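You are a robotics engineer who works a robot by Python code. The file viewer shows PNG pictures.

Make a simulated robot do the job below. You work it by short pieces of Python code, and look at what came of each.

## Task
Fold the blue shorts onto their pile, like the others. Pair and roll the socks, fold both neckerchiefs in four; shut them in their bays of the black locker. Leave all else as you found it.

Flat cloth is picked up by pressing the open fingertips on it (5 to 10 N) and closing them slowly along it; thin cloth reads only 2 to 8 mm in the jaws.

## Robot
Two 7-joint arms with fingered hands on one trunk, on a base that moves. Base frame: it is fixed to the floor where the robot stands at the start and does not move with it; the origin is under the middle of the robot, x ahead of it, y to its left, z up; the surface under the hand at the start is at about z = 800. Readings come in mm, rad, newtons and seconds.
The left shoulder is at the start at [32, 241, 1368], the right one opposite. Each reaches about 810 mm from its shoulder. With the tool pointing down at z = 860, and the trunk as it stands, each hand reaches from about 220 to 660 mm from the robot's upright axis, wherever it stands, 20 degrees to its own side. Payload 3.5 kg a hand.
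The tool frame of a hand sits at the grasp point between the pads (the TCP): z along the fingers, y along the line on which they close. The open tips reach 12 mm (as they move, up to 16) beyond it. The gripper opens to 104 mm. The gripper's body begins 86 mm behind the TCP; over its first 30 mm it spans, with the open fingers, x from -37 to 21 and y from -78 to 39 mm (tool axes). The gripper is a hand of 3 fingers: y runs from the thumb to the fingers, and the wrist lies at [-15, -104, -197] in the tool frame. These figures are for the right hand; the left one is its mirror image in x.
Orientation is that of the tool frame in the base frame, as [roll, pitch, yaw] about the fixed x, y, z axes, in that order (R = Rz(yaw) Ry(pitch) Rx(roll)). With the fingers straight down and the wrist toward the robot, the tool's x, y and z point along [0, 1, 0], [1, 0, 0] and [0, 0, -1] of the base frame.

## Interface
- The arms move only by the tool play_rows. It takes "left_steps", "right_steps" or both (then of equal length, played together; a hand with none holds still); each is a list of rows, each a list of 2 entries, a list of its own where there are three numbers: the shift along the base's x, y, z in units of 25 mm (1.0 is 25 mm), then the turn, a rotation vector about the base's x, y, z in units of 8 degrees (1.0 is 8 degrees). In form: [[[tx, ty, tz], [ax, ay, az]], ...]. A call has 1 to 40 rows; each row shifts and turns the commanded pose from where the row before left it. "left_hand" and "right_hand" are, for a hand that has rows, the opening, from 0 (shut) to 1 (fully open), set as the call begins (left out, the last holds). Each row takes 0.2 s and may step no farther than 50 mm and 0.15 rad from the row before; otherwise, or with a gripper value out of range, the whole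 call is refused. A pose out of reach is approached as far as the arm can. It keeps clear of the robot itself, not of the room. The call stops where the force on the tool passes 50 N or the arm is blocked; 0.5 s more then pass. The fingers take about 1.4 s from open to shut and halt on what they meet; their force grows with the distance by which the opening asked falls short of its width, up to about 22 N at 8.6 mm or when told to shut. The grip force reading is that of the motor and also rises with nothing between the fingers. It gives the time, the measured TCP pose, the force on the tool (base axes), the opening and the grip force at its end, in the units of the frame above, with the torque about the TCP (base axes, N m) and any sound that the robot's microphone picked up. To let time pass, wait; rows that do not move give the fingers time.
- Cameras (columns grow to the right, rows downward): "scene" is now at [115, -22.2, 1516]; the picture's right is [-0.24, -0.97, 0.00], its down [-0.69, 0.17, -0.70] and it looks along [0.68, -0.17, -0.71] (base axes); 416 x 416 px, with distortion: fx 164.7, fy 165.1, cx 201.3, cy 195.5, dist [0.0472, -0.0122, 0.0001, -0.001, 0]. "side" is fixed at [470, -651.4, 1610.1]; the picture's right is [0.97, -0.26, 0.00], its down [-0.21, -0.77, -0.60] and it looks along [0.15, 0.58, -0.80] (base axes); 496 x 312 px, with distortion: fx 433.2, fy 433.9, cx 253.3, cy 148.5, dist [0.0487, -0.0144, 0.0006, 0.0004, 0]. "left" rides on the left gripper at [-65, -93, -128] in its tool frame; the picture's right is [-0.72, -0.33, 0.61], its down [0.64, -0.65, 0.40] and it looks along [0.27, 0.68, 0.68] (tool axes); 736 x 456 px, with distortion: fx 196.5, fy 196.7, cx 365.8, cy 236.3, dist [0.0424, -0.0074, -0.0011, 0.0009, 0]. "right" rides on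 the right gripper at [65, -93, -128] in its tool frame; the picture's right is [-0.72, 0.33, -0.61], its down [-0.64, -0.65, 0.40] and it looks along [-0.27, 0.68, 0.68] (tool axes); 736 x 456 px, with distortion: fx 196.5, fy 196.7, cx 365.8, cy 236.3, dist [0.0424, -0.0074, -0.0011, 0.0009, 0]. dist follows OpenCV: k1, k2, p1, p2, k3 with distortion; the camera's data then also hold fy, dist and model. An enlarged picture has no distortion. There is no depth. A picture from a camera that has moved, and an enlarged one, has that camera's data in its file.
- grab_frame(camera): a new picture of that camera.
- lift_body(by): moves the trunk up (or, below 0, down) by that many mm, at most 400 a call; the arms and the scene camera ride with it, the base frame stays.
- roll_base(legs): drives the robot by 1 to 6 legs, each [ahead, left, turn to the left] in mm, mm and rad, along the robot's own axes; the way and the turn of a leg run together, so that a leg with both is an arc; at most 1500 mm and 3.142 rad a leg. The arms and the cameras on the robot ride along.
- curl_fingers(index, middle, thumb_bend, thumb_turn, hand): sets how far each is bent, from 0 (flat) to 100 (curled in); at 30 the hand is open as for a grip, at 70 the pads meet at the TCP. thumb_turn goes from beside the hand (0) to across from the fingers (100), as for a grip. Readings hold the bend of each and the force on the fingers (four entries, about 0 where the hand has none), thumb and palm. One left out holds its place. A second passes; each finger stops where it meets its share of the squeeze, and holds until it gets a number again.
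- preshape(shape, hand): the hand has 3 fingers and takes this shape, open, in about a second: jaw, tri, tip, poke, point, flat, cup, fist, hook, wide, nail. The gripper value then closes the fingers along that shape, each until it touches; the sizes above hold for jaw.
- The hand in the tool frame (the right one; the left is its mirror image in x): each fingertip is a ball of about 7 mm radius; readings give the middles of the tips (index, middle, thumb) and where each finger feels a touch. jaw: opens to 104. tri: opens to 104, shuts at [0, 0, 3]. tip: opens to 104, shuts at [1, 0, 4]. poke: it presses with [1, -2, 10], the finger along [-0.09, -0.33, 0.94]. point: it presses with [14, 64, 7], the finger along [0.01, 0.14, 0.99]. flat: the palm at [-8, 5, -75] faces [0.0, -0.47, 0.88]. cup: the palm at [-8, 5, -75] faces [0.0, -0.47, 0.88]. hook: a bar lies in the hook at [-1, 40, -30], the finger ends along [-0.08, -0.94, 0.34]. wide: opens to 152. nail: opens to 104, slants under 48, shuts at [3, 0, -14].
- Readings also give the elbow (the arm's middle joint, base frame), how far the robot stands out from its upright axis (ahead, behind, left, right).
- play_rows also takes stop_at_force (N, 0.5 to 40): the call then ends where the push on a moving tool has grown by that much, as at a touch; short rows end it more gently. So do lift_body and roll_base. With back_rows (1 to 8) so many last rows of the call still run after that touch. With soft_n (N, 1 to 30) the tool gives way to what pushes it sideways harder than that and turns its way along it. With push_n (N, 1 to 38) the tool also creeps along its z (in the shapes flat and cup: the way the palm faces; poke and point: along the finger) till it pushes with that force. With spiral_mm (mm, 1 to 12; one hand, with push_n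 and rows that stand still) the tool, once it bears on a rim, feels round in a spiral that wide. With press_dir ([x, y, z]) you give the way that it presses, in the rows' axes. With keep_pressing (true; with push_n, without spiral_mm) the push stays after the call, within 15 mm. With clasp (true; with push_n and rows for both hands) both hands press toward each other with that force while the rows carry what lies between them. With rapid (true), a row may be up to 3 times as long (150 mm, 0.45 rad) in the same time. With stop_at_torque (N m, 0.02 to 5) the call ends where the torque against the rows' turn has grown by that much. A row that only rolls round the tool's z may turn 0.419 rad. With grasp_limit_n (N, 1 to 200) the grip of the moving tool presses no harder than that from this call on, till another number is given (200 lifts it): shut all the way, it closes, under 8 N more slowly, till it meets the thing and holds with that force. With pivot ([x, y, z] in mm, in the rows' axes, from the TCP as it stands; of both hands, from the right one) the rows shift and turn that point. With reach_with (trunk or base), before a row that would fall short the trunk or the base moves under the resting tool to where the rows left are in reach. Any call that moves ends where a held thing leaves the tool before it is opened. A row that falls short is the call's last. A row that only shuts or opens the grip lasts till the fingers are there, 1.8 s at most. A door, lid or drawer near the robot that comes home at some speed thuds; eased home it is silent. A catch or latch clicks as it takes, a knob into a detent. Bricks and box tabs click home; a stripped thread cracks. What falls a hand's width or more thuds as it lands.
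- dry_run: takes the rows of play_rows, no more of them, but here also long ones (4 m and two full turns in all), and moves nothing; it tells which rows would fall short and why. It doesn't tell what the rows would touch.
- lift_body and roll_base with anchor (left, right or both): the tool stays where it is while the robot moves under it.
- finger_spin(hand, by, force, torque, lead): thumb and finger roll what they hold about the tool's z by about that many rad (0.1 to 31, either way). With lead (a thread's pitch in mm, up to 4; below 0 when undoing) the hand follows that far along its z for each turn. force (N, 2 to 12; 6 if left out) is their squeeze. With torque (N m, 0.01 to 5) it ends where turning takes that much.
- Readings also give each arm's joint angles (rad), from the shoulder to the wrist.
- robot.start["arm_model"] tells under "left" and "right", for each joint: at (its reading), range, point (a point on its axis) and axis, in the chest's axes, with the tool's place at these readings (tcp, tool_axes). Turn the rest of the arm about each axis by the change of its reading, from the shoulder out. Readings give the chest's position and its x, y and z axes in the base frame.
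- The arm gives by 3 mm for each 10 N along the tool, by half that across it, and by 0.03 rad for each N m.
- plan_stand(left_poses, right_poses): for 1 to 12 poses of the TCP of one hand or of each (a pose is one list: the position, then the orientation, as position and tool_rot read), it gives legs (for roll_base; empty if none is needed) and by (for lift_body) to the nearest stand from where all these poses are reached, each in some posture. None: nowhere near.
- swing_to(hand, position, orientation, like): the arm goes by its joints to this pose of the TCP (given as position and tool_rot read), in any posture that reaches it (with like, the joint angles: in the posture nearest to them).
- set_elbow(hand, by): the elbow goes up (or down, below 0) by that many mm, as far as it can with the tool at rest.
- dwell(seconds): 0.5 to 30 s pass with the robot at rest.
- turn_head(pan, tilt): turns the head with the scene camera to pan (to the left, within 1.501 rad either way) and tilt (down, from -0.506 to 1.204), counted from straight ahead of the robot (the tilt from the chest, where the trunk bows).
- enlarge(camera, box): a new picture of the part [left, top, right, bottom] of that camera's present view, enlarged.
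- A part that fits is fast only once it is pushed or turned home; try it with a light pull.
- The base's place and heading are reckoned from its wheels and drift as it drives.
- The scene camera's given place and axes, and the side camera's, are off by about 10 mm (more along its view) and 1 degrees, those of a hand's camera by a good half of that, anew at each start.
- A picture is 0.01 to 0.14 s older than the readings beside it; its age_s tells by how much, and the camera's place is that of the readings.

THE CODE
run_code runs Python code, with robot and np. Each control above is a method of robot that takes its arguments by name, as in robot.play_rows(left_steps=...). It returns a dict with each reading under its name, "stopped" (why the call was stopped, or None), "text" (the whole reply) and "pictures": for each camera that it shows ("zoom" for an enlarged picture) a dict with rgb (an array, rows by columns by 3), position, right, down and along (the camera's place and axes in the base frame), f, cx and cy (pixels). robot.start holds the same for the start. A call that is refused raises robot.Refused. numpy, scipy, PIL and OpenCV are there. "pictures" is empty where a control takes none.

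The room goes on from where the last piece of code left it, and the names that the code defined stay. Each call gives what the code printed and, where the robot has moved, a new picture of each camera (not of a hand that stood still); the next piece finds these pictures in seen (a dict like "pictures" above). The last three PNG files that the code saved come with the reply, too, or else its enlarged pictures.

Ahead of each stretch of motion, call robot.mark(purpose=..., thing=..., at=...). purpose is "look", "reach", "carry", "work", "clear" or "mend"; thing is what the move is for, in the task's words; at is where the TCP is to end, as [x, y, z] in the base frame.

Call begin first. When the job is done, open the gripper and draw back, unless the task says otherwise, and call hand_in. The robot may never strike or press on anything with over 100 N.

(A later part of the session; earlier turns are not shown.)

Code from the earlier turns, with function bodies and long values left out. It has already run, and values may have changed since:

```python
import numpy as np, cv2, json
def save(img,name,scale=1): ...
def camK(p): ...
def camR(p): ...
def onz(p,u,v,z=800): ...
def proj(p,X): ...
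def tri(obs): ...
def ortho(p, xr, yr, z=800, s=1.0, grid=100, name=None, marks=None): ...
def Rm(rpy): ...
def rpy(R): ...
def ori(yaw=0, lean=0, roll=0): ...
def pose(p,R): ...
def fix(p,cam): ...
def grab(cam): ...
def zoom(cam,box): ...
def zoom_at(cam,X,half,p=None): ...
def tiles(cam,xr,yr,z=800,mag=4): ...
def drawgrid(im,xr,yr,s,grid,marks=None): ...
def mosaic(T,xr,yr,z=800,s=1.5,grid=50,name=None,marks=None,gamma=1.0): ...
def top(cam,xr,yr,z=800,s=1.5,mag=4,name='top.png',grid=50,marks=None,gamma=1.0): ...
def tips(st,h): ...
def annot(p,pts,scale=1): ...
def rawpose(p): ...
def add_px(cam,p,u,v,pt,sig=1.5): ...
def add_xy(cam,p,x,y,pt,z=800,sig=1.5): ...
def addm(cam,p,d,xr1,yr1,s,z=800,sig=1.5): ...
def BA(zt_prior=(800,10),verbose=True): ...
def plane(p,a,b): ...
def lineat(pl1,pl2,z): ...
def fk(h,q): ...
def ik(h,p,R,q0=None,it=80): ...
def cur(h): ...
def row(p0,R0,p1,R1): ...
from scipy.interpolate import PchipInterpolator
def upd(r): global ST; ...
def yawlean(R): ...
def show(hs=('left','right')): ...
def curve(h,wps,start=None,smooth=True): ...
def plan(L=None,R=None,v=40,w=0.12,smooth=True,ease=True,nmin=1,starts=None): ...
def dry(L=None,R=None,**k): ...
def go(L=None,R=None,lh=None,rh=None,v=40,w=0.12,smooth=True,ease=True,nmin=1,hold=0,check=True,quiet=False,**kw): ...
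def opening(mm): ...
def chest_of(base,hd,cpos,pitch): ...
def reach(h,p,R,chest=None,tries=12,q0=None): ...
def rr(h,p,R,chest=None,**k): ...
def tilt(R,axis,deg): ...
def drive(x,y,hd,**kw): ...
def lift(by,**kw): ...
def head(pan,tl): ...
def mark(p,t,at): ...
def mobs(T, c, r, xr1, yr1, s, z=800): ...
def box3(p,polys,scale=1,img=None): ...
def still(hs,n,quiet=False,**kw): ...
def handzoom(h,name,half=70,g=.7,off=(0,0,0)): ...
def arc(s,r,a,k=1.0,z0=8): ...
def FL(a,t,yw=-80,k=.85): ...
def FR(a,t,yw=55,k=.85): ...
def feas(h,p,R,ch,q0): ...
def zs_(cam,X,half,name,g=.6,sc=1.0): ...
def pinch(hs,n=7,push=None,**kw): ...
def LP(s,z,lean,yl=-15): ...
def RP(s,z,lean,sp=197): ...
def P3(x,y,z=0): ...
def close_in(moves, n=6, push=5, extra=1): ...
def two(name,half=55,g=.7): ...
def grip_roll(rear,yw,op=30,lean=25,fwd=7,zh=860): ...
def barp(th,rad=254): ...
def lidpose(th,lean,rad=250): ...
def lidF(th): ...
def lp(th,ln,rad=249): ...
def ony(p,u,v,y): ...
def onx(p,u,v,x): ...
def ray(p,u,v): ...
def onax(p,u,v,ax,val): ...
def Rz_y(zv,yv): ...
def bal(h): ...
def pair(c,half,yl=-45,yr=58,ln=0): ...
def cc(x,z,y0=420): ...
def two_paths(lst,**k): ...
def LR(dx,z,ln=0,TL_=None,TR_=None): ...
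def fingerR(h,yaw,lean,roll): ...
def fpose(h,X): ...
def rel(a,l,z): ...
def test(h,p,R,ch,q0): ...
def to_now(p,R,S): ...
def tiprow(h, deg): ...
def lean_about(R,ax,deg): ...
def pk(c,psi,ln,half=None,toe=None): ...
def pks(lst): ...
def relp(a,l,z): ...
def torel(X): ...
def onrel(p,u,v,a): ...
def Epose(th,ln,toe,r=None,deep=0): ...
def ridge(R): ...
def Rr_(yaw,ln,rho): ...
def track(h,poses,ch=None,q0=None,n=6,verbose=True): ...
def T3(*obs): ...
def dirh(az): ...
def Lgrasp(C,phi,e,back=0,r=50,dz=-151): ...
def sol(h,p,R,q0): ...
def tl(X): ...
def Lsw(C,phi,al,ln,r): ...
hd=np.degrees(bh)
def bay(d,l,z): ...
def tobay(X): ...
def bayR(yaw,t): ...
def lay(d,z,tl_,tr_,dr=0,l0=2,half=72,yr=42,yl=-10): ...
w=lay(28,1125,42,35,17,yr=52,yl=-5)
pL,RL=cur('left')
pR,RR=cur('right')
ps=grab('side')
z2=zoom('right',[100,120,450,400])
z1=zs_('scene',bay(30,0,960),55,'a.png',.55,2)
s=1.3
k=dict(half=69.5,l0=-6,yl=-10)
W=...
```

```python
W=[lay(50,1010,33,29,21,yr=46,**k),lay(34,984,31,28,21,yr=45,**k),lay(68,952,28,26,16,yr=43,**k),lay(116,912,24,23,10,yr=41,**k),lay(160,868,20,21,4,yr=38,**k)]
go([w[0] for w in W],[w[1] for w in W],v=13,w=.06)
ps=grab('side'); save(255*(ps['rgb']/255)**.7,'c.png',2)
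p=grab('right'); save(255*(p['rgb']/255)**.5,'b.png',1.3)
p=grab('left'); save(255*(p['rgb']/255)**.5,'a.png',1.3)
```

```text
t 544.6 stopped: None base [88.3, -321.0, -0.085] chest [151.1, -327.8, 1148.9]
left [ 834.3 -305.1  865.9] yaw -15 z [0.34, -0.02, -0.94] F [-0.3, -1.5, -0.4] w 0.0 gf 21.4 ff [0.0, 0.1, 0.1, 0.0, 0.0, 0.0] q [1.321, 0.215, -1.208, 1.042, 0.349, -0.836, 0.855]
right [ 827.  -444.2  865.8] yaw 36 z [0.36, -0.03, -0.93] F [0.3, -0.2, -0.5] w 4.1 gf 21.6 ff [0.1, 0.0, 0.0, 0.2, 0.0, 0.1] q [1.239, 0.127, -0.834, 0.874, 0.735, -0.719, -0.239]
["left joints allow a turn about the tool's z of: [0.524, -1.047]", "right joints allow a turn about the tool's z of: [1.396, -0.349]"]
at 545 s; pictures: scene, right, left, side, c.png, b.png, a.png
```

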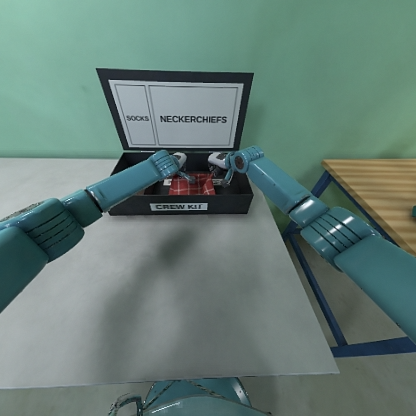

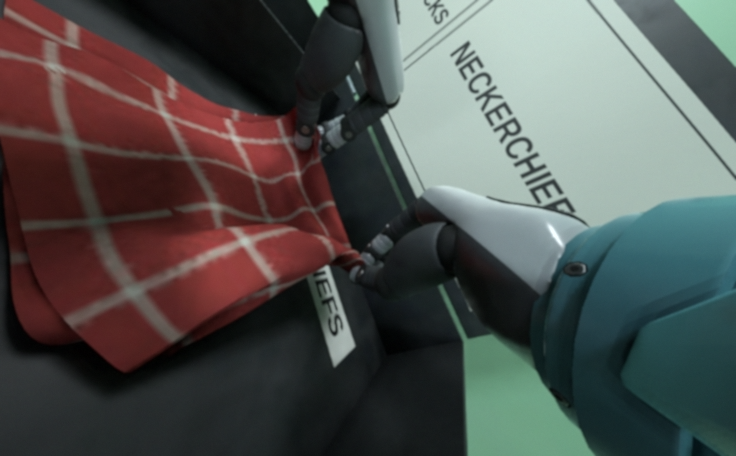

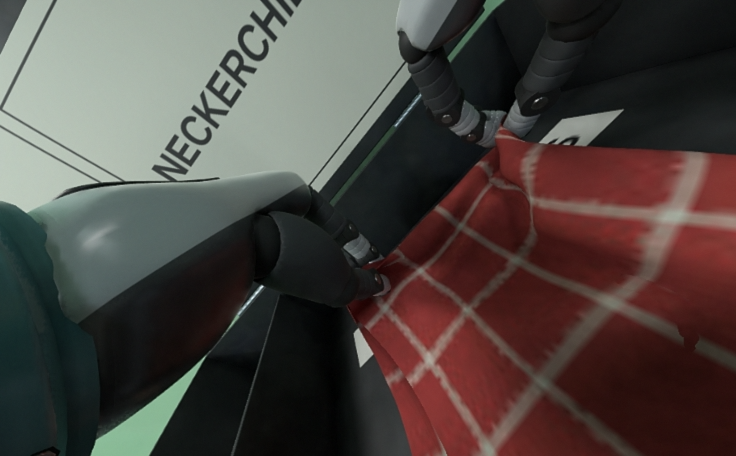

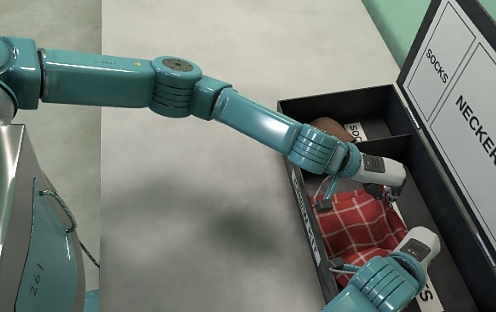

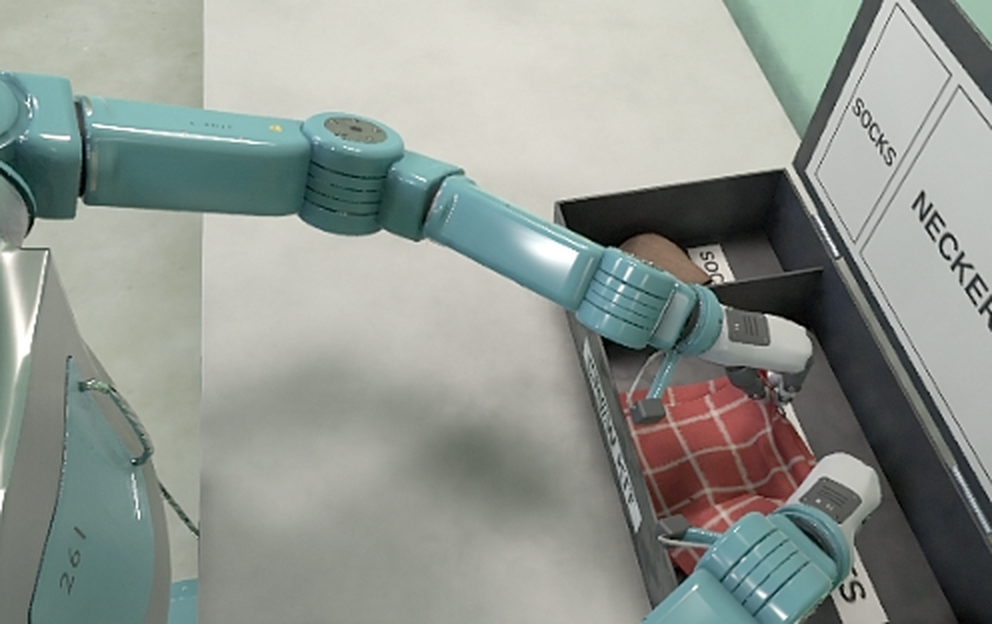

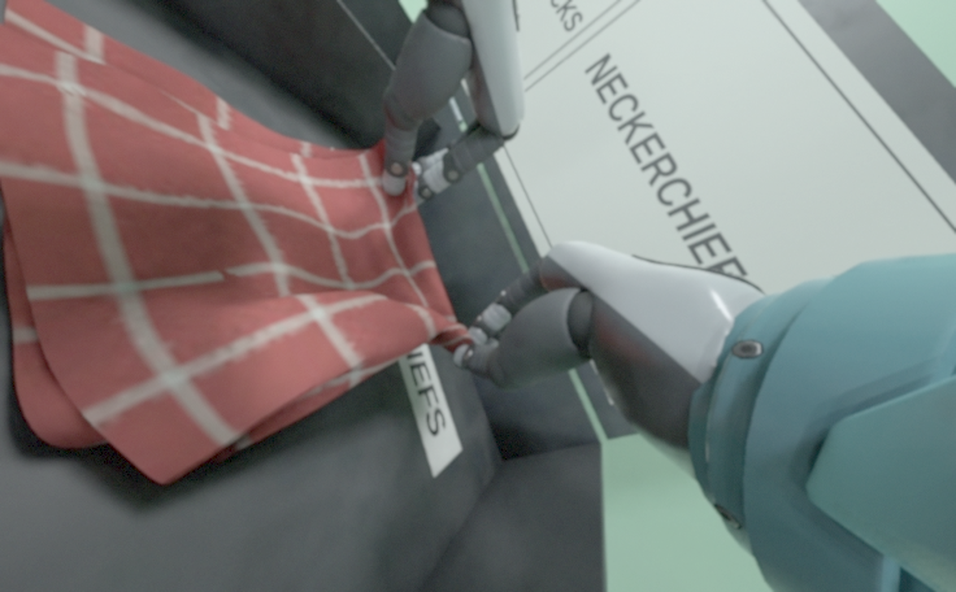

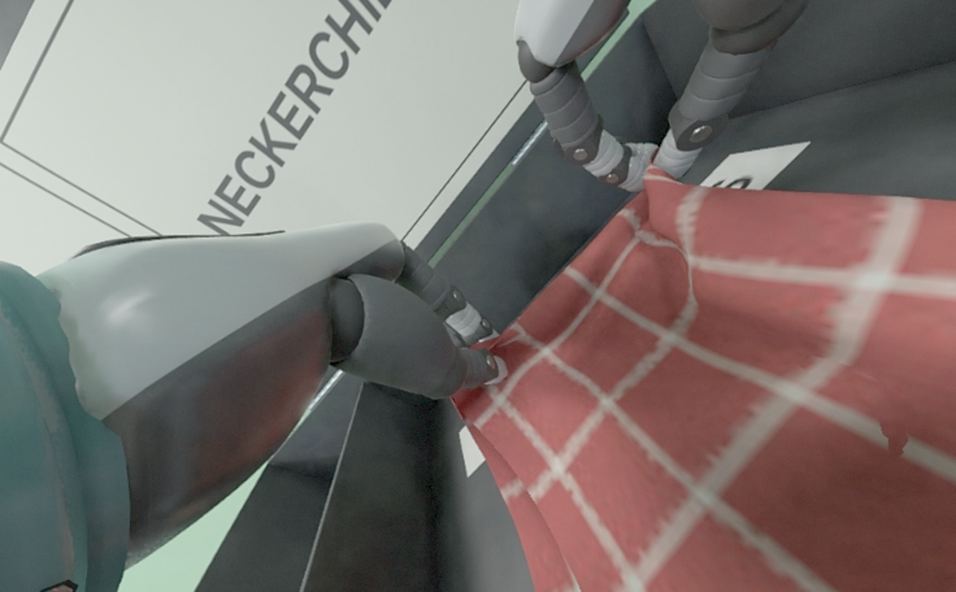

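```python
for d_,dr,yr,tr_ in ((198,-2,42,20),(198,-4,40,22),(196,-4,38,21),(194,-6,38,20)):
    w=lay(d_,828,18,tr_,dr,yr=yr,**k)
    print(d_,dr,yr,tr_,[tobay(w[i][0]+w[i][1]@np.array(v)*1.0).round().tolist() for i,v in ((0,[-65,-93,-128]),(1,[65,-93,-128]),(1,[-15,-104,-197]))],end=' ')
    dry([w[0]],[w[1]],v=12,w=.06)
```

```text
198 -2 42 20 [[61.0, 16.0, 918.0], [46.0, -89.0, 910.0], [65.0, -156.0, 990.0]] 6 rows: right hand would fall short: row 5, 6 (row 5: the arm is stretched; short by 9.0 mm and 0.017 rad; the last pose is in reach with the trunk moved by -100.0 mm; with reach_with the robot looks for a place from which the rows are in reach)
198 -4 40 22 [[61.0, 16.0, 918.0], [41.0, -86.0, 904.0], [55.0, -154.0, 984.0]] 6 rows: right hand would fall short: row 6 (row 6: the arm is stretched; short by 6.0 mm and 0.0 rad; the last pose is in reach with the trunk moved by -100.0 mm; with reach_with the robot looks for a place from which the rows are in reach)
196 -4 38 21 [[59.0, 16.0, 918.0], [40.0, -82.0, 907.0], [54.0, -151.0, 986.0]] 6 rows: right hand would fall short: row 6 (row 6: the arm is stretched; short by 4.0 mm and 0.0 rad; the last pose is in reach with the trunk moved by -100.0 mm; with reach_with the robot looks for a place from which the rows are in reach)
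194 -6 38 20 [[57.0, 16.0, 918.0], [38.0, -82.0, 910.0], [52.0, -151.0, 988.0]] 6 rows: every row is in reach
at 545 s; pictures: scene, side
```

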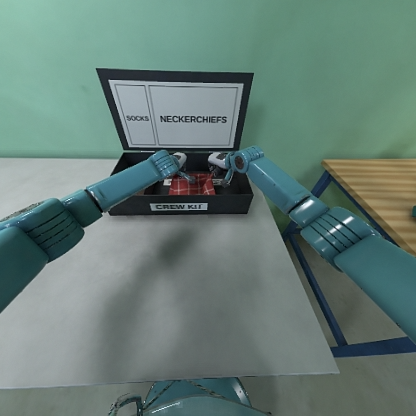

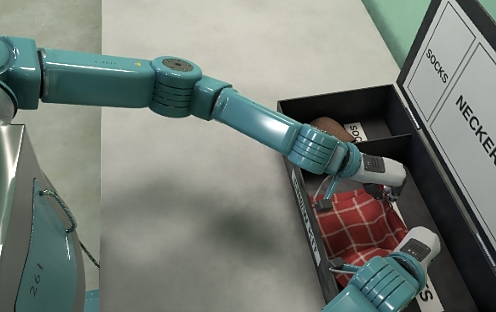

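```python
W=[lay(182,848,19,20,-2,yr=38,**k),lay(194,828,18,20,-6,yr=38,**k)]
go([w[0] for w in W],[w[1] for w in W],v=11,w=.06,stop_at_force=8)
z3=zs_('side',bay(110,0,810),60,'c.png',.7,2)
p=grab('right'); save(255*(p['rgb']/255)**.5,'b.png',1.3)
p=grab('left'); save(255*(p['rgb']/255)**.5,'a.png',1.3)
```

```text
t 547.4 stopped: None base [88.3, -321.0, -0.085] chest [151.0, -327.8, 1149.0]
left [ 867.  -304.9  828.8] yaw -15 z [0.31, -0.02, -0.95] F [-0.3, -1.1, 0.9] w 0.0 gf 21.8 ff [0.0, 0.1, 0.0, 0.0, 0.0, 0.0] q [1.361, 0.016, -1.199, 0.543, 0.478, -0.571, 0.665]
right [ 849.6 -444.1  830.3] yaw 36 z [0.34, -0.02, -0.94] F [-0.5, 0.2, 0.1] w 4.1 gf 22.1 ff [0.1, 0.0, 0.0, 0.0, 0.0, 0.1] q [1.395, -0.106, -0.717, 0.218, 1.059, -0.497, -0.771]
['right hand out of reach, approached as far as the arm can: row 7 (row 7: the arm is stretched; short by 4.0 mm and 0.0 rad)', "left joints allow a turn about the tool's z of: [0.175, -0.349]", "right joints allow a turn about the tool's z of: [0.0, 0.0]"]
at 547 s; pictures: scene, right, left, side, c.png, b.png, a.png
```

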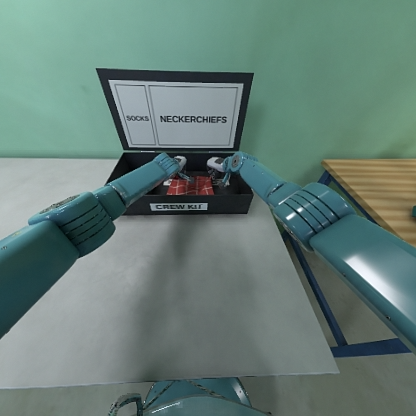

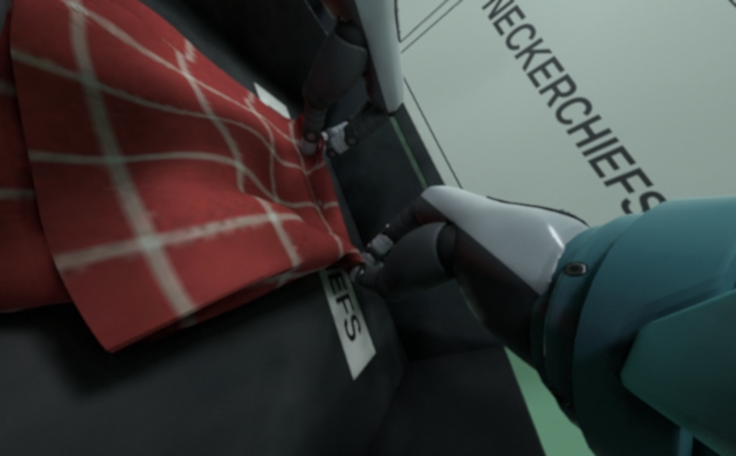

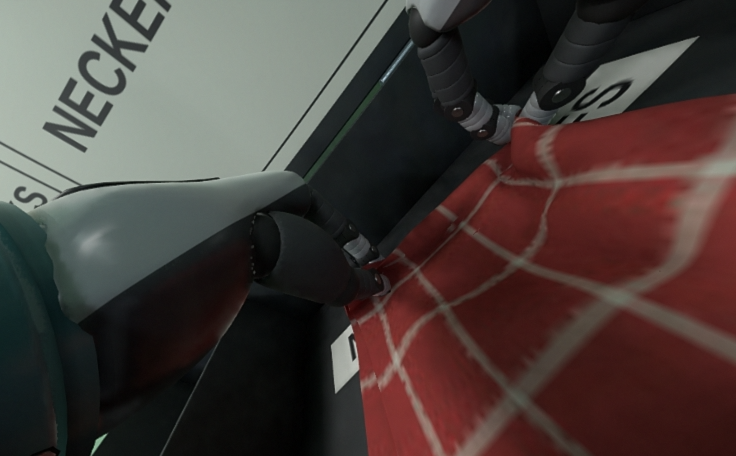

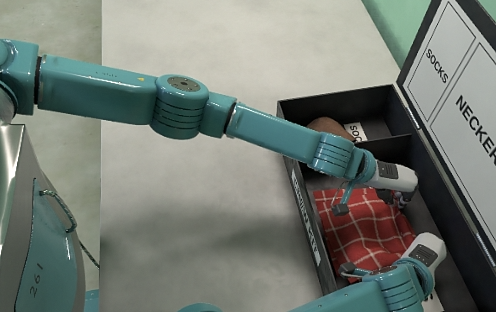

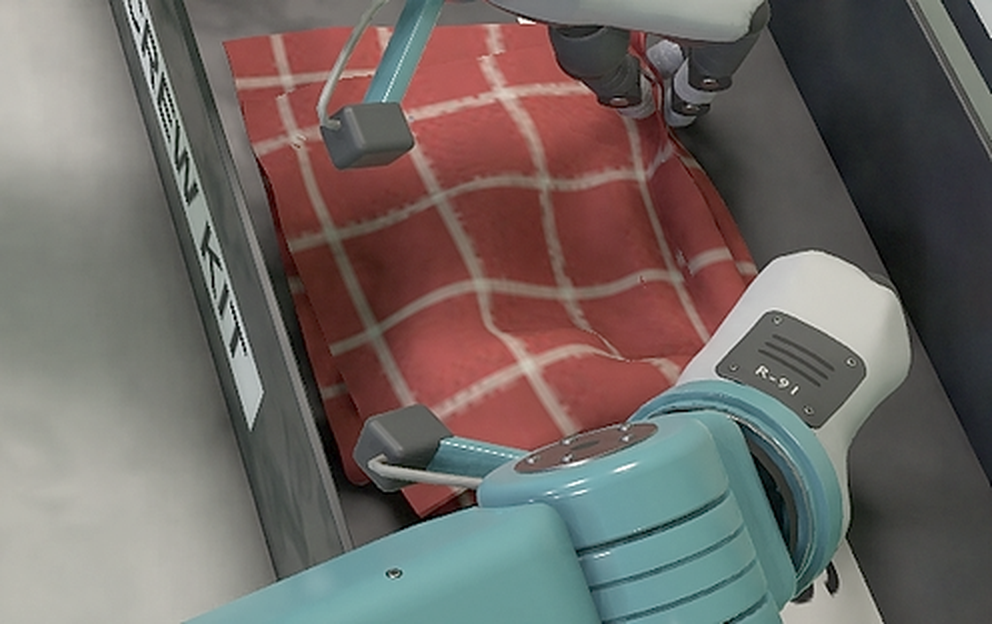

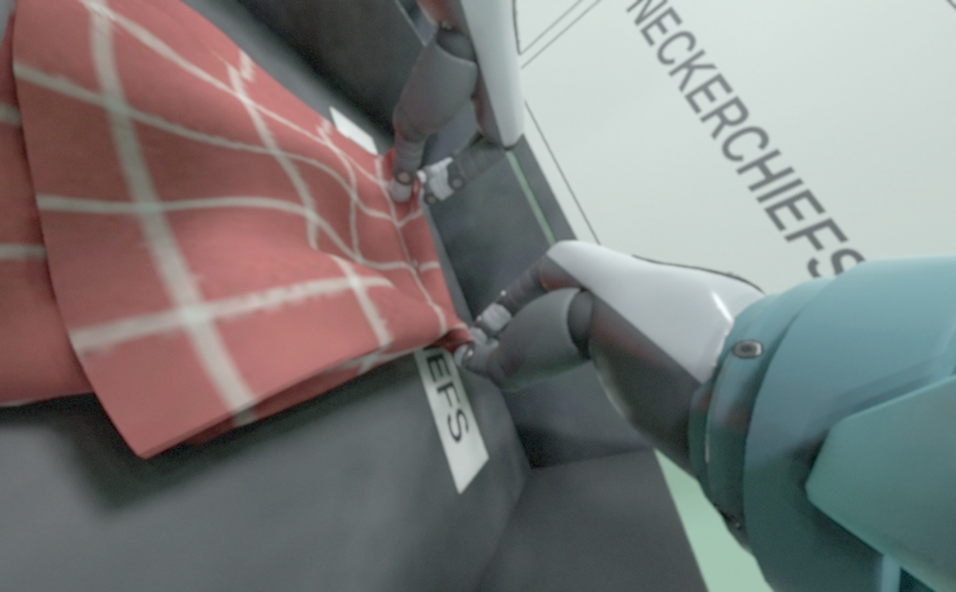

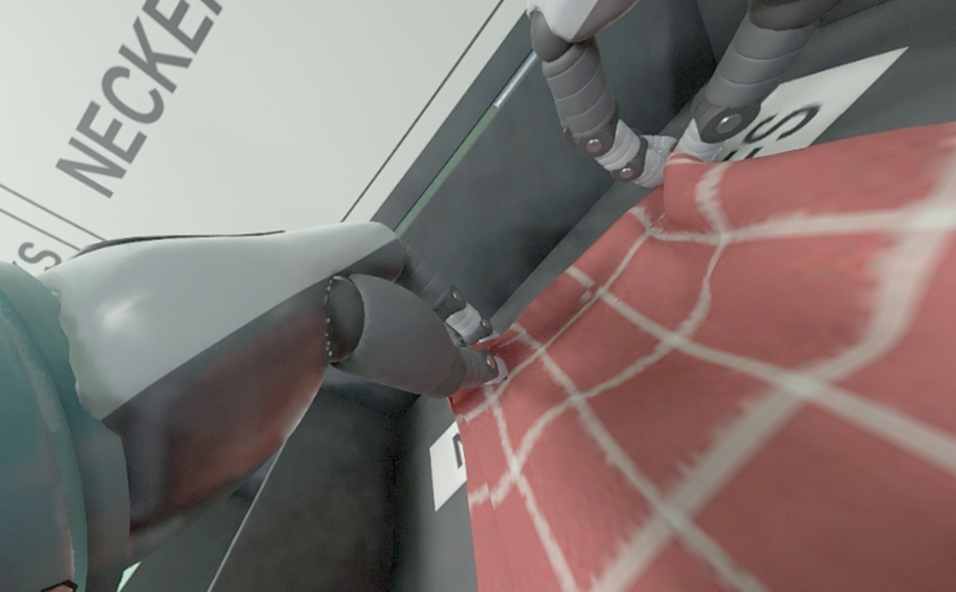

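```python
mark('clear','red neckerchief',relp(520,-190,1060))
pL,RL=cur('left'); pR,RR=cur('right')
still(['left','right'],3,left_hand=opening(32),right_hand=opening(32),quiet=True)
L=[(pL+[0,0,25],RL),(pL+[-10,3,70],RL),(bay(110,110,990),bayR(-15,28)),(relp(540,190,1060),ori(hd-20,30))]
Rt=[(pR+[0,0,25],RR),(pR+[-10,-3,70],RR),(bay(105,-115,990),bayR(32,28)),(relp(540,-190,1060),ori(hd+20,30))]
go(L,Rt,v=30)
top('side',(640,960),(-560,-140),z=810,s=2.2,name='a.png',gamma=.7)
top('scene',(640,960),(-560,-140),z=810,s=2.2,name='b.png',gamma=.6)
z3=zs_('side',bay(110,0,810),60,'c.png',.7,2)
```

```text
t 552.2 stopped: None base [88.3, -321.0, -0.085] chest [151.2, -327.8, 1148.7]
left [ 642.4 -178.5 1060.9] yaw -25 z [0.46, -0.21, -0.86] F [-0.7, 0.1, 0.8] w 32.1 gf 0.2 ff [0.0, 0.0, 0.1, 0.0, 0.0, 0.1] q [1.321, 1.094, -0.944, 2.304, 0.721, -1.054, 0.908]
right [ 608.7 -555.4 1060.4] yaw 15 z [0.48, 0.13, -0.87] F [0.5, -0.1, -0.1] w 32.4 gf 0.1 ff [0.0, 0.0, 0.0, 0.0, 0.1, 0.1] q [0.977, 0.904, -0.504, 2.313, 0.724, -1.243, 0.668]
["left joints allow a turn about the tool's z of: [3.84, -1.92]", "right joints allow a turn about the tool's z of: [0.873, -3.84]"]
at 552 s; pictures: scene, right, left, side, a.png, b.png, c.png
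```

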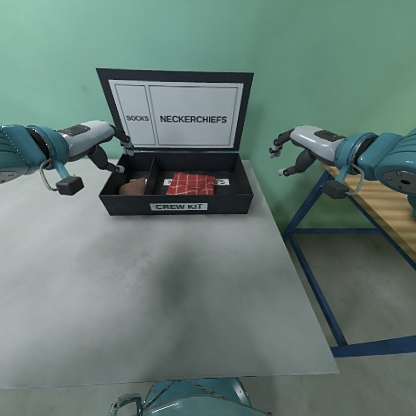

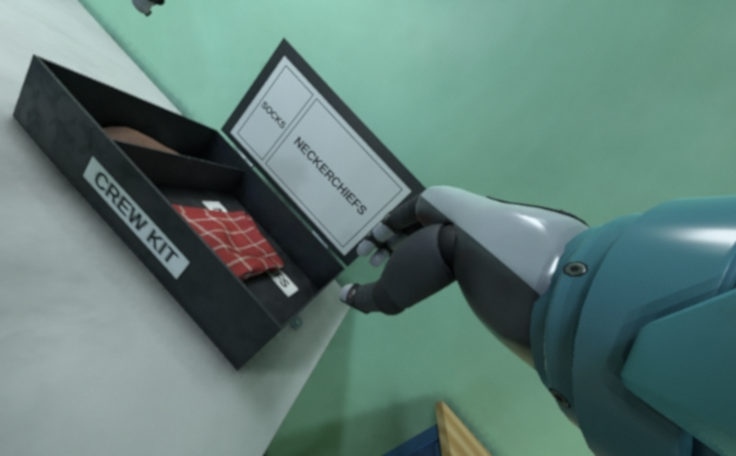

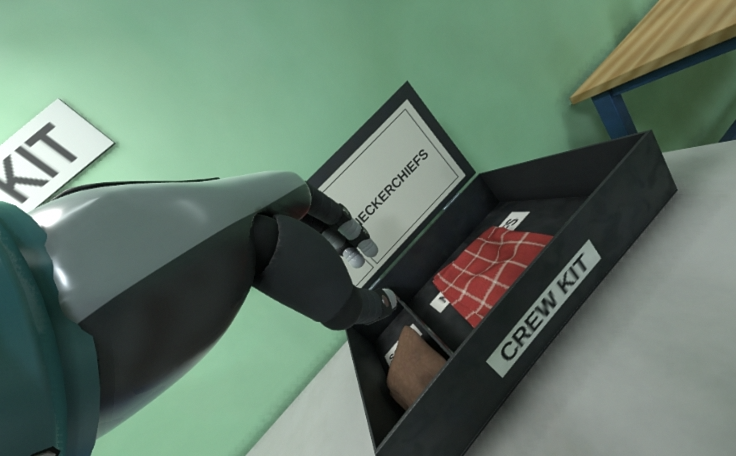

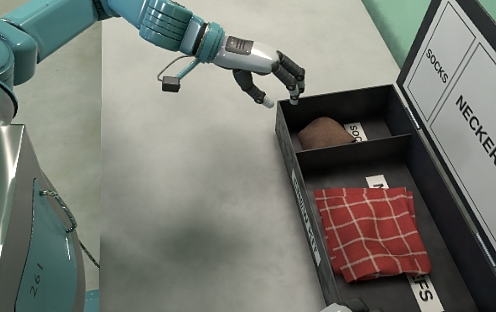

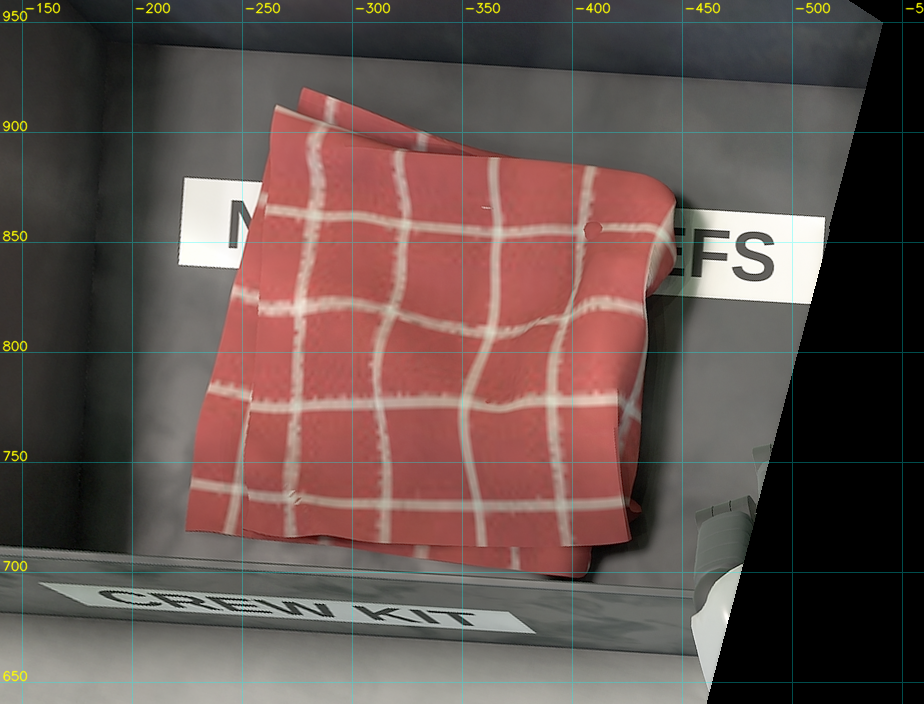

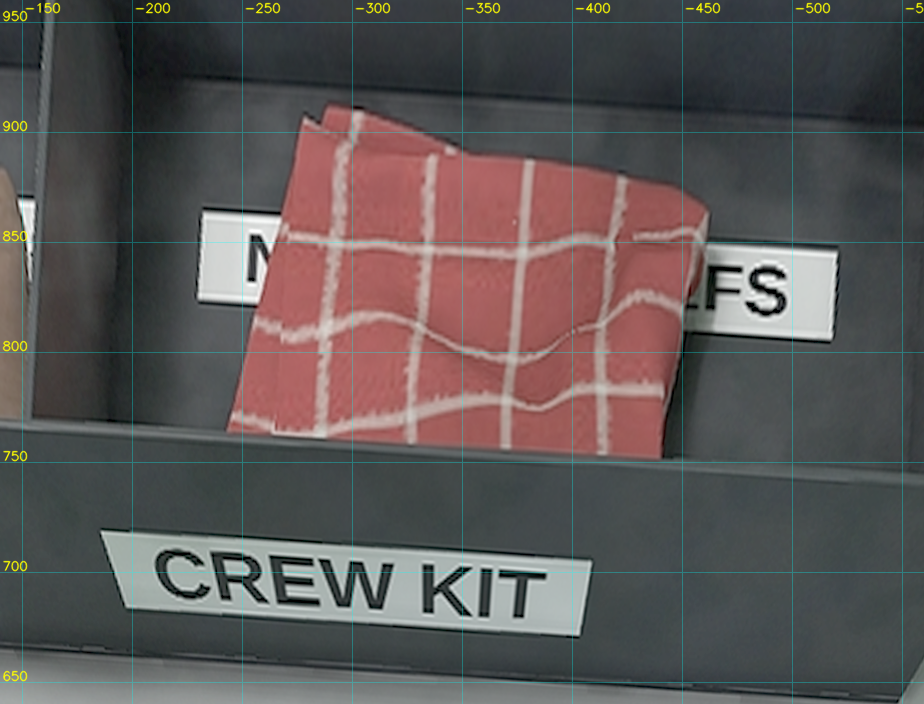

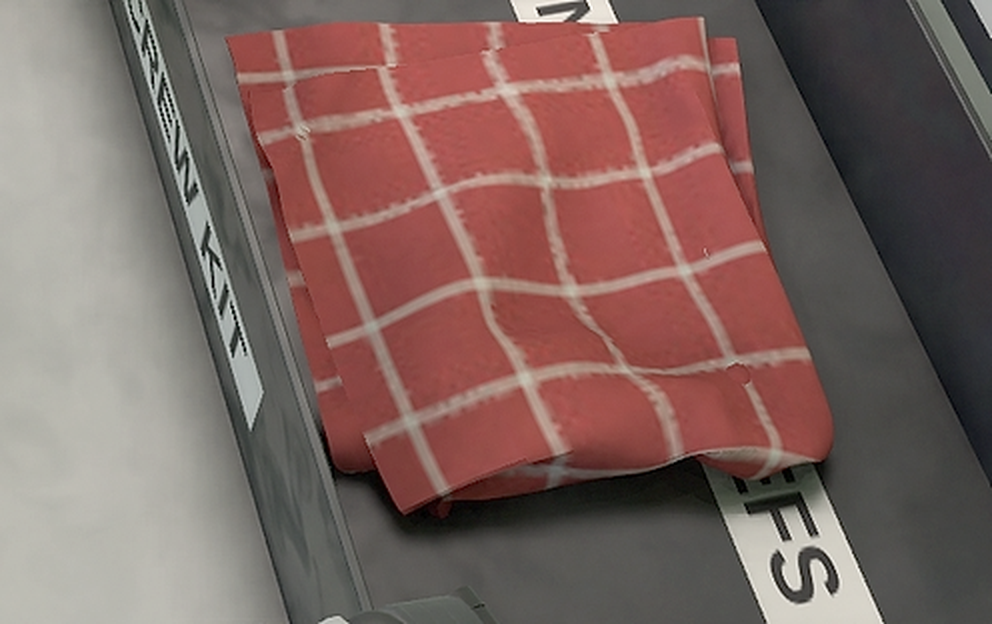

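```python
mark('reach','yellow neckerchief',[690,1150,1060])
r=drive(160,1000,-4.5); show()
p=grab('scene'); save(255*(p['rgb']/255)**.8,'a.png',2.2)
z1=zs_('scene',(930,1030,820),35,'b.png',.8,2.2)
```

```text
leg [-36.44, 1322.44, 0.01] took 6.8
t 559.0 stopped: None base [148.0, 1024.1, -0.062] chest [212.9, 1019.9, 1149.8]
left [ 702.6 1177.9 1060.9] yaw -24 z [0.46, -0.2, -0.87] F [1.0, 0.2, -0.3] w 32.1 gf 0.0 ff [0.1, 0.0, 0.0, 0.0, 0.0, 0.0] q [1.321, 1.093, -0.946, 2.302, 0.723, -1.054, 0.906]
right [ 677.2  799.8 1060.5] yaw 16 z [0.48, 0.14, -0.87] F [-0.3, -0.1, 0.3] w 32.4 gf 0.1 ff [0.1, 0.1, 0.0, 0.0, 0.0, 0.0] q [0.979, 0.902, -0.506, 2.311, 0.726, -1.244, 0.667]
at 559 s; pictures: scene, right, left, side, a.png, b.png
```

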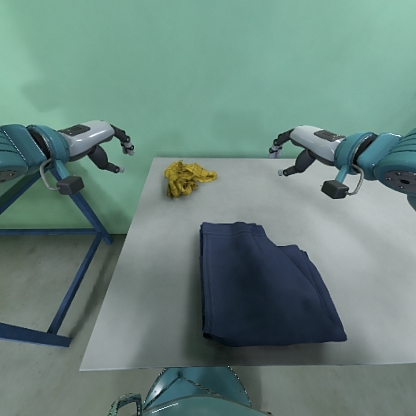

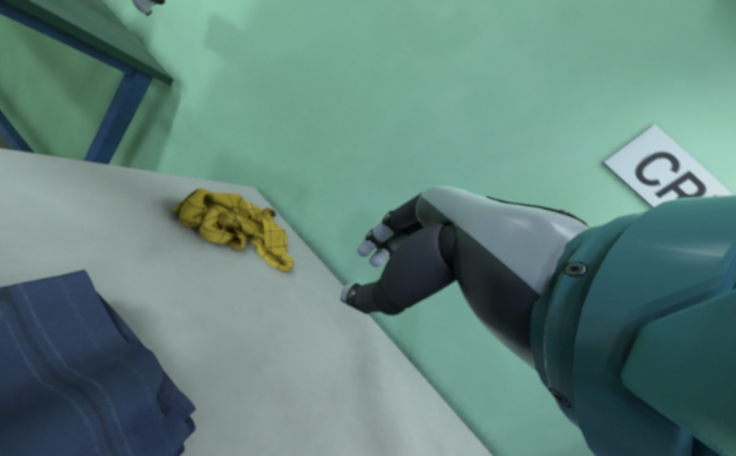

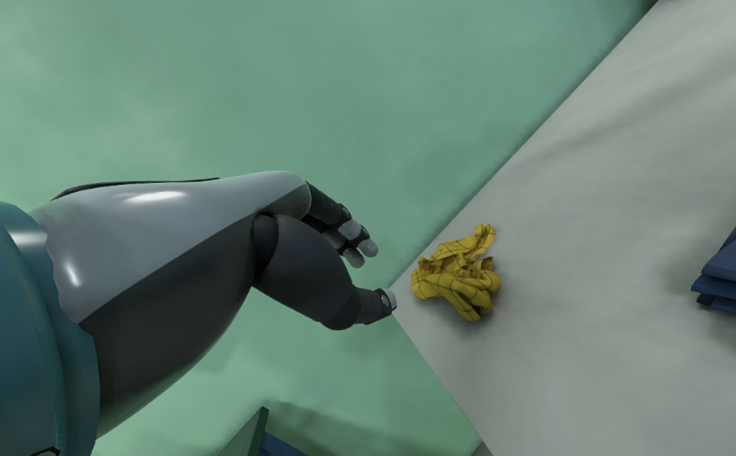

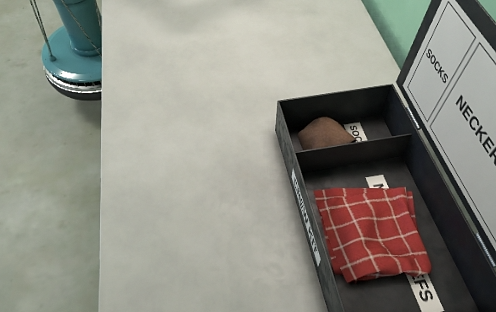

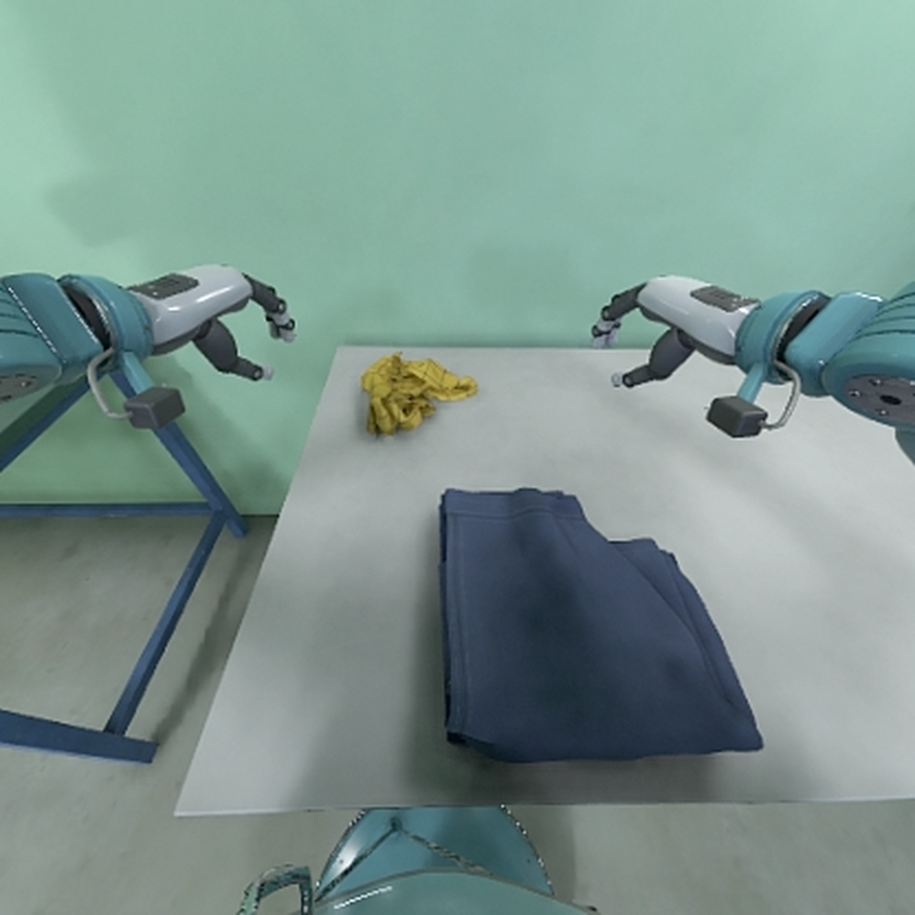

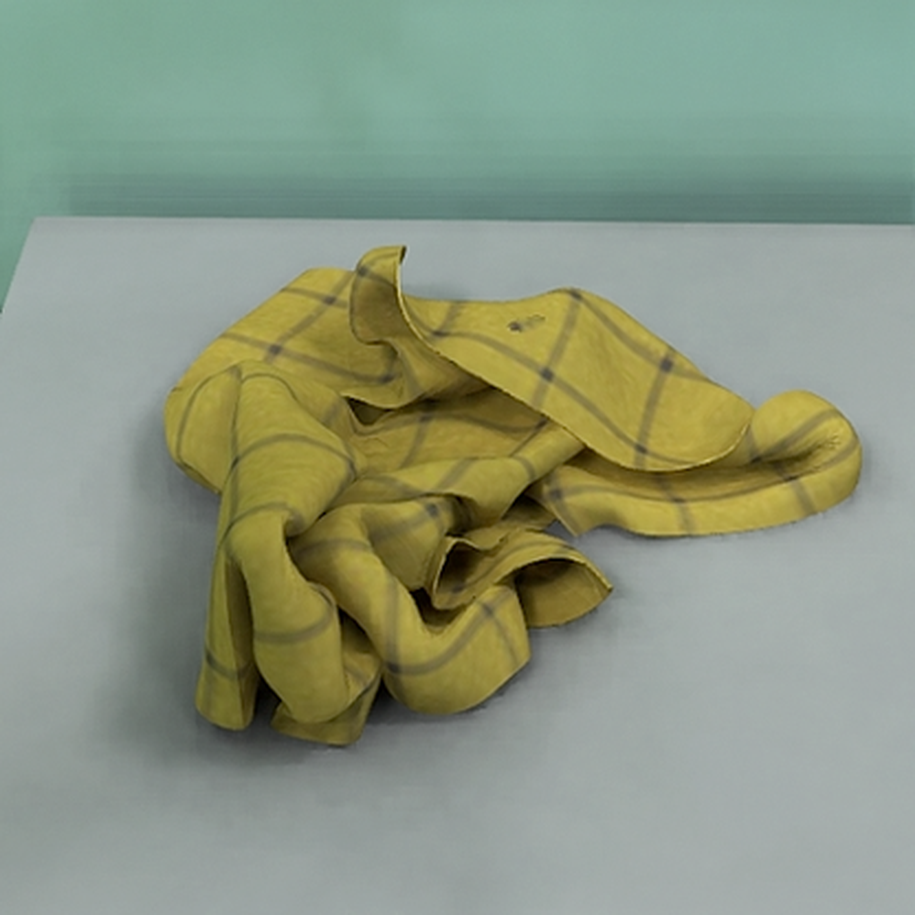

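```python
z2=zs_('left',(930,1060,820),52,'a.png',.7,1.4)
z3=zs_('right',(930,1060,820),48,'c.png',.7,1.4)
print('edge',[onz(p,u_/2.2,v_/2.2,802).round() for u_,v_ in ((176,815),(900,798),(337,347))])
for nm,(u_,v_,z_) in dict(front=(340,745,803),left=(215,725,803),flap=(612,590,815),top=(400,248,870),right=(858,480,810),far=(300,270,830)).items(): print(nm,onz(z1,u_/2.2,v_/2.2,z_).round())
```

```text
edge [array([ 351., 1240.,  802.]), array([313., 577., 802.]), array([1116., 1204.,  802.])]
front [ 809. 1068.  803.]
left [ 820. 1107.  803.]
flap [864. 980. 815.]
top [ 983. 1047.  870.]
right [923. 890. 810.]
far [1032. 1087.  830.]
at 559 s; pictures: a.png, c.png
```

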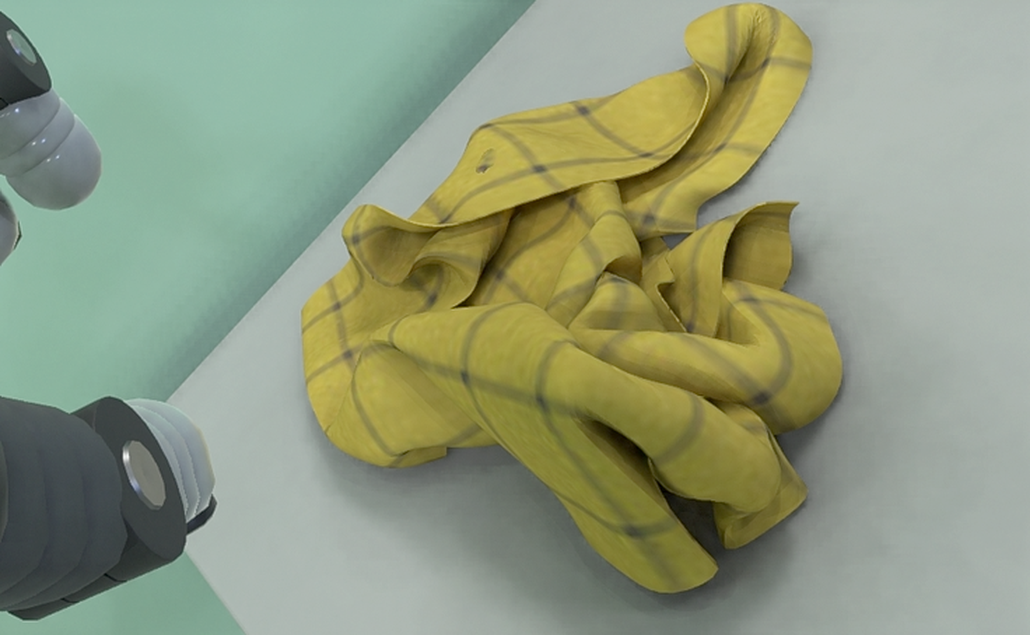

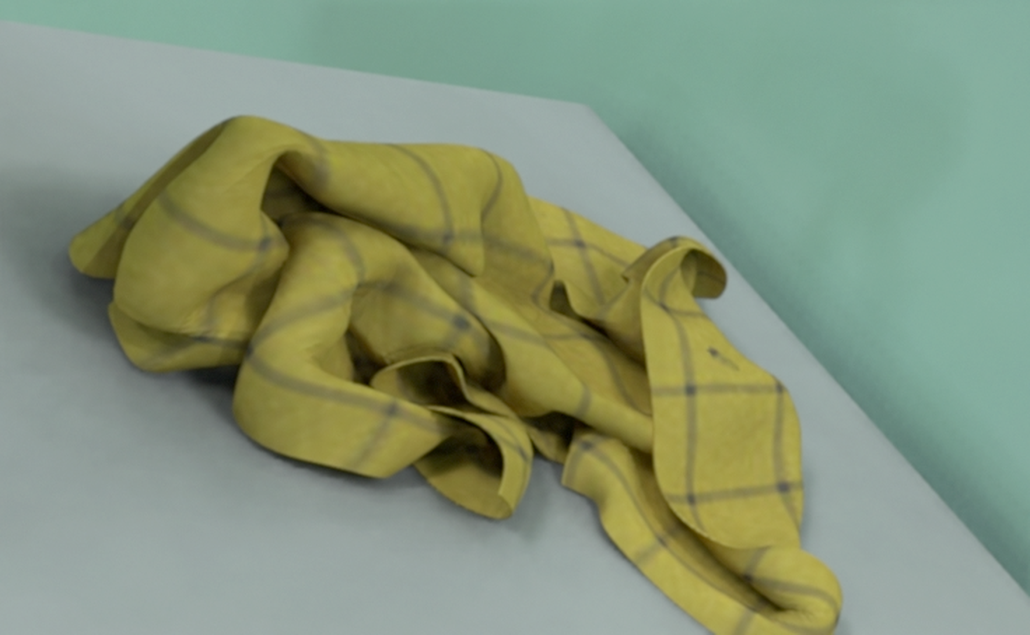

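```python
X,e=tri([(z2,797/1.4,204/1.4),(z3,500/1.4,493/1.4)]); print(X,e)
print(tri([(z2,797/1.4,204/1.4),(z1,612/2.2,590/2.2)]))
za=zs_('left',X+[0,20,0],20,'a.png',.6,1.3)
zb=zs_('right',X+[0,20,0],20,'b.png',.6,1.3)
zc=zs_('scene',X+[0,20,0],14,'c.png',.6,2)
```

```text
[863.  987.7 822.2] [0.8, 0.8]
(array([875.6, 979.1, 806.6]), [1.7, 1.7])
at 559 s; pictures: a.png, b.png, c.png
```

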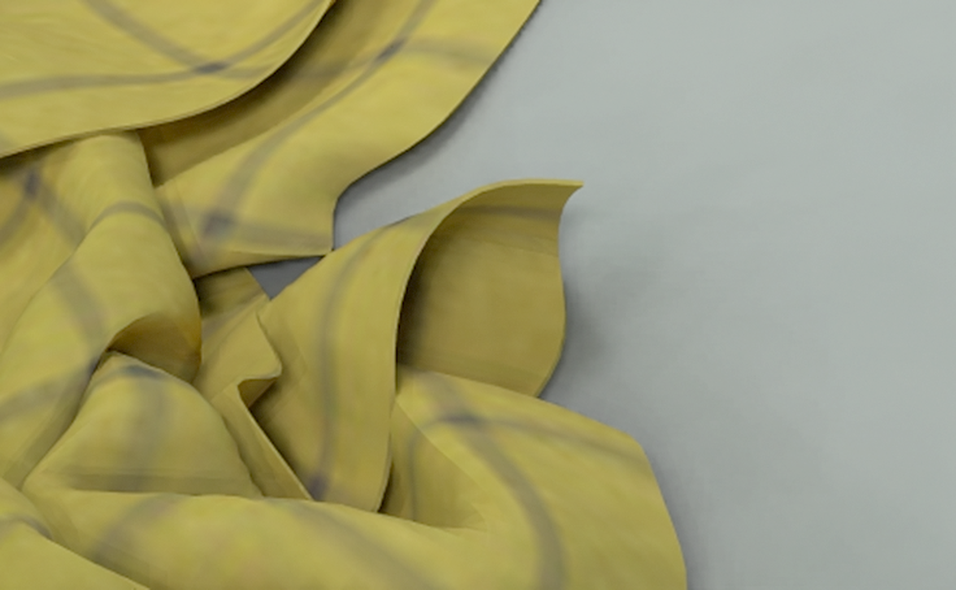

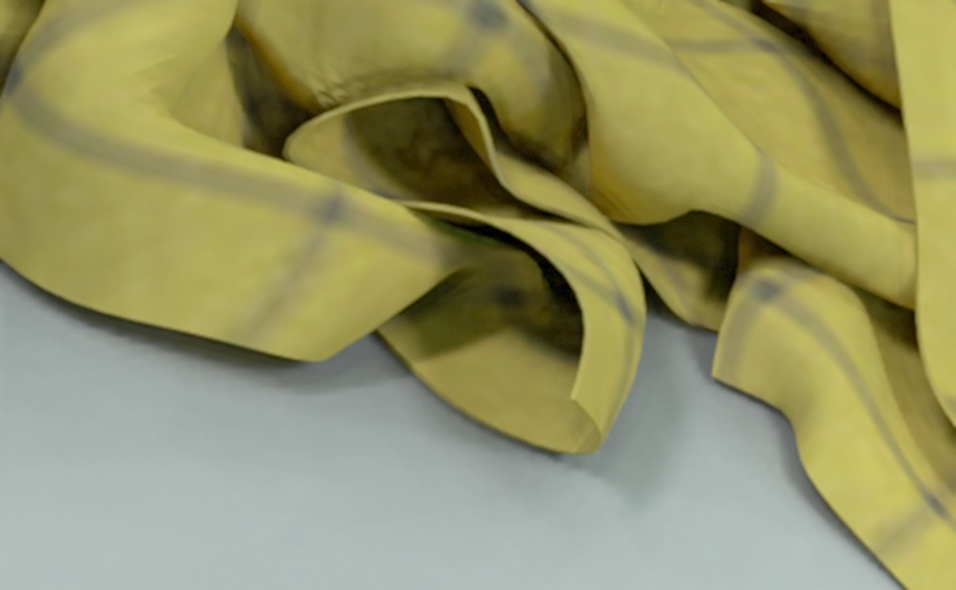

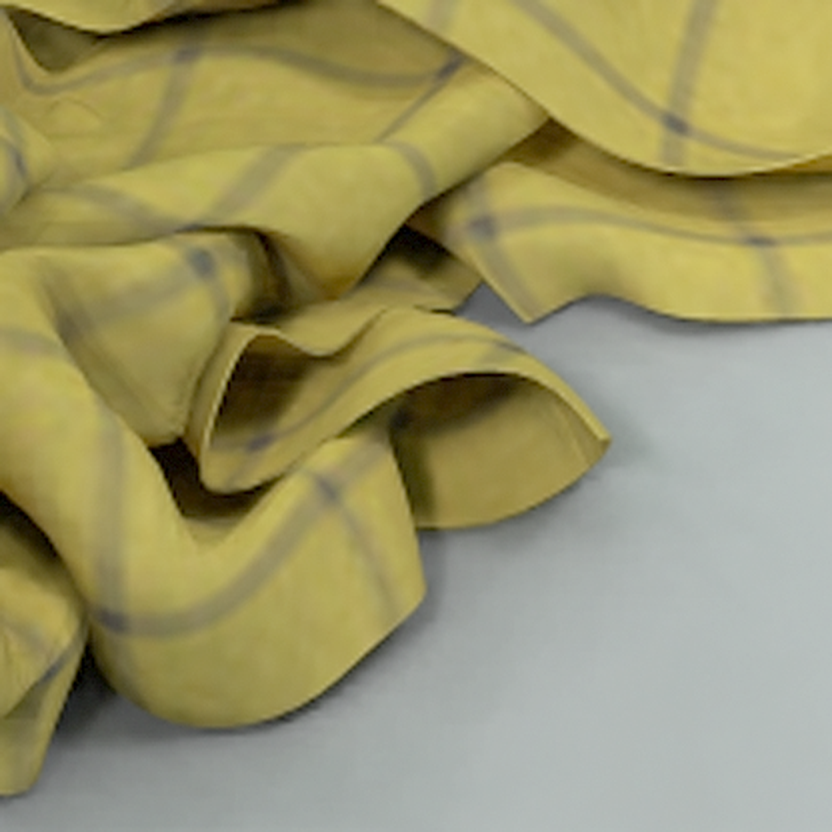

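```python
def curve3(pa,ca,pb,cb,sa=1.3,sb=1.3,n=60):
    cb=np.array(cb,float); t=np.r_[0,np.cumsum(np.linalg.norm(np.diff(cb,axis=0),axis=1))]
    dense=np.stack([PchipInterpolator(t,cb[:,i])(np.linspace(0,t[-1],n)) for i in (0,1)],1)
    out=[]
    for u_,v_ in ca:
        best=min(((tri([(pa,u_/sa,v_/sa),(pb,a/sb,b/sb)])) for a,b in dense),key=lambda r:r[1][0])
        out.append(best[0]); print((u_,v_),best[0].round(),best[1][0])
    return np.array(out)
print('tip',tri([(za,582/1.3,184/1.3),(zb,573/1.3,398/1.3)]))
print('arch'); A1=curve3(za,[(540,182),(500,184),(460,208),(425,245),(403,300),(396,370)],zb,[(573,398),(582,340),(576,300),(560,268),(520,235),(480,218),(400,203)])
print('low'); A2=curve3(za,[(563,210),(562,260),(566,320),(558,365),(542,395)],zb,[(573,398),(592,420),(601,440),(590,453),(540,450),(480,428),(420,380),(378,332)])
print('cross in cup',tri([(zb,510/1.3,297/1.3),(zc,402/2,420/2)]))
print('other corner',tri([(za,331/1.3,255/1.3),(zb,713/1.3,376/1.3)]))
print('line on arch',curve3(za,[(400,228),(345,270),(325,340)],zb,[(632,320),(600,265),(545,225)]))
```

```text
tip (array([862.5, 987.2, 822.2]), [0.7, 0.7])
arch
(540, 182) [ 840. 1005.  848.] 0.0
(500, 184) [ 848. 1005.  845.] 0.0
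(460, 208) [ 857. 1006.  839.] 0.0
(425, 245) [ 878. 1001.  820.] 0.1
(403, 300) [ 865. 1016.  830.] 0.0
(396, 370) [ 864. 1024.  825.] 0.0
low
(563, 210) [874. 985. 810.] 0.1
(562, 260) [874. 989. 805.] 0.0
(566, 320) [870. 997. 802.] 0.0
(558, 365) [ 859. 1008.  810.] 0.0
(542, 395) [ 864. 1010.  804.] 0.6
cross in cup (array([ 872.8, 1009.4,  815.7]), [2.2, 2.2])
other corner (array([912. , 995.7, 802. ]), [0.8, 0.8])
(400, 228) [ 868. 1008.  835.] 0.2
(345, 270) [ 880. 1012.  827.] 0.0
(325, 340) [ 885. 1019.  819.] 1.7
line on arch [[ 867.8 1008.3  835.1]
 [ 879.6 1012.1  826.8]
 [ 885.2 1018.6  819.1]]
at 559 s; pictures: none, as the robot has not moved
```

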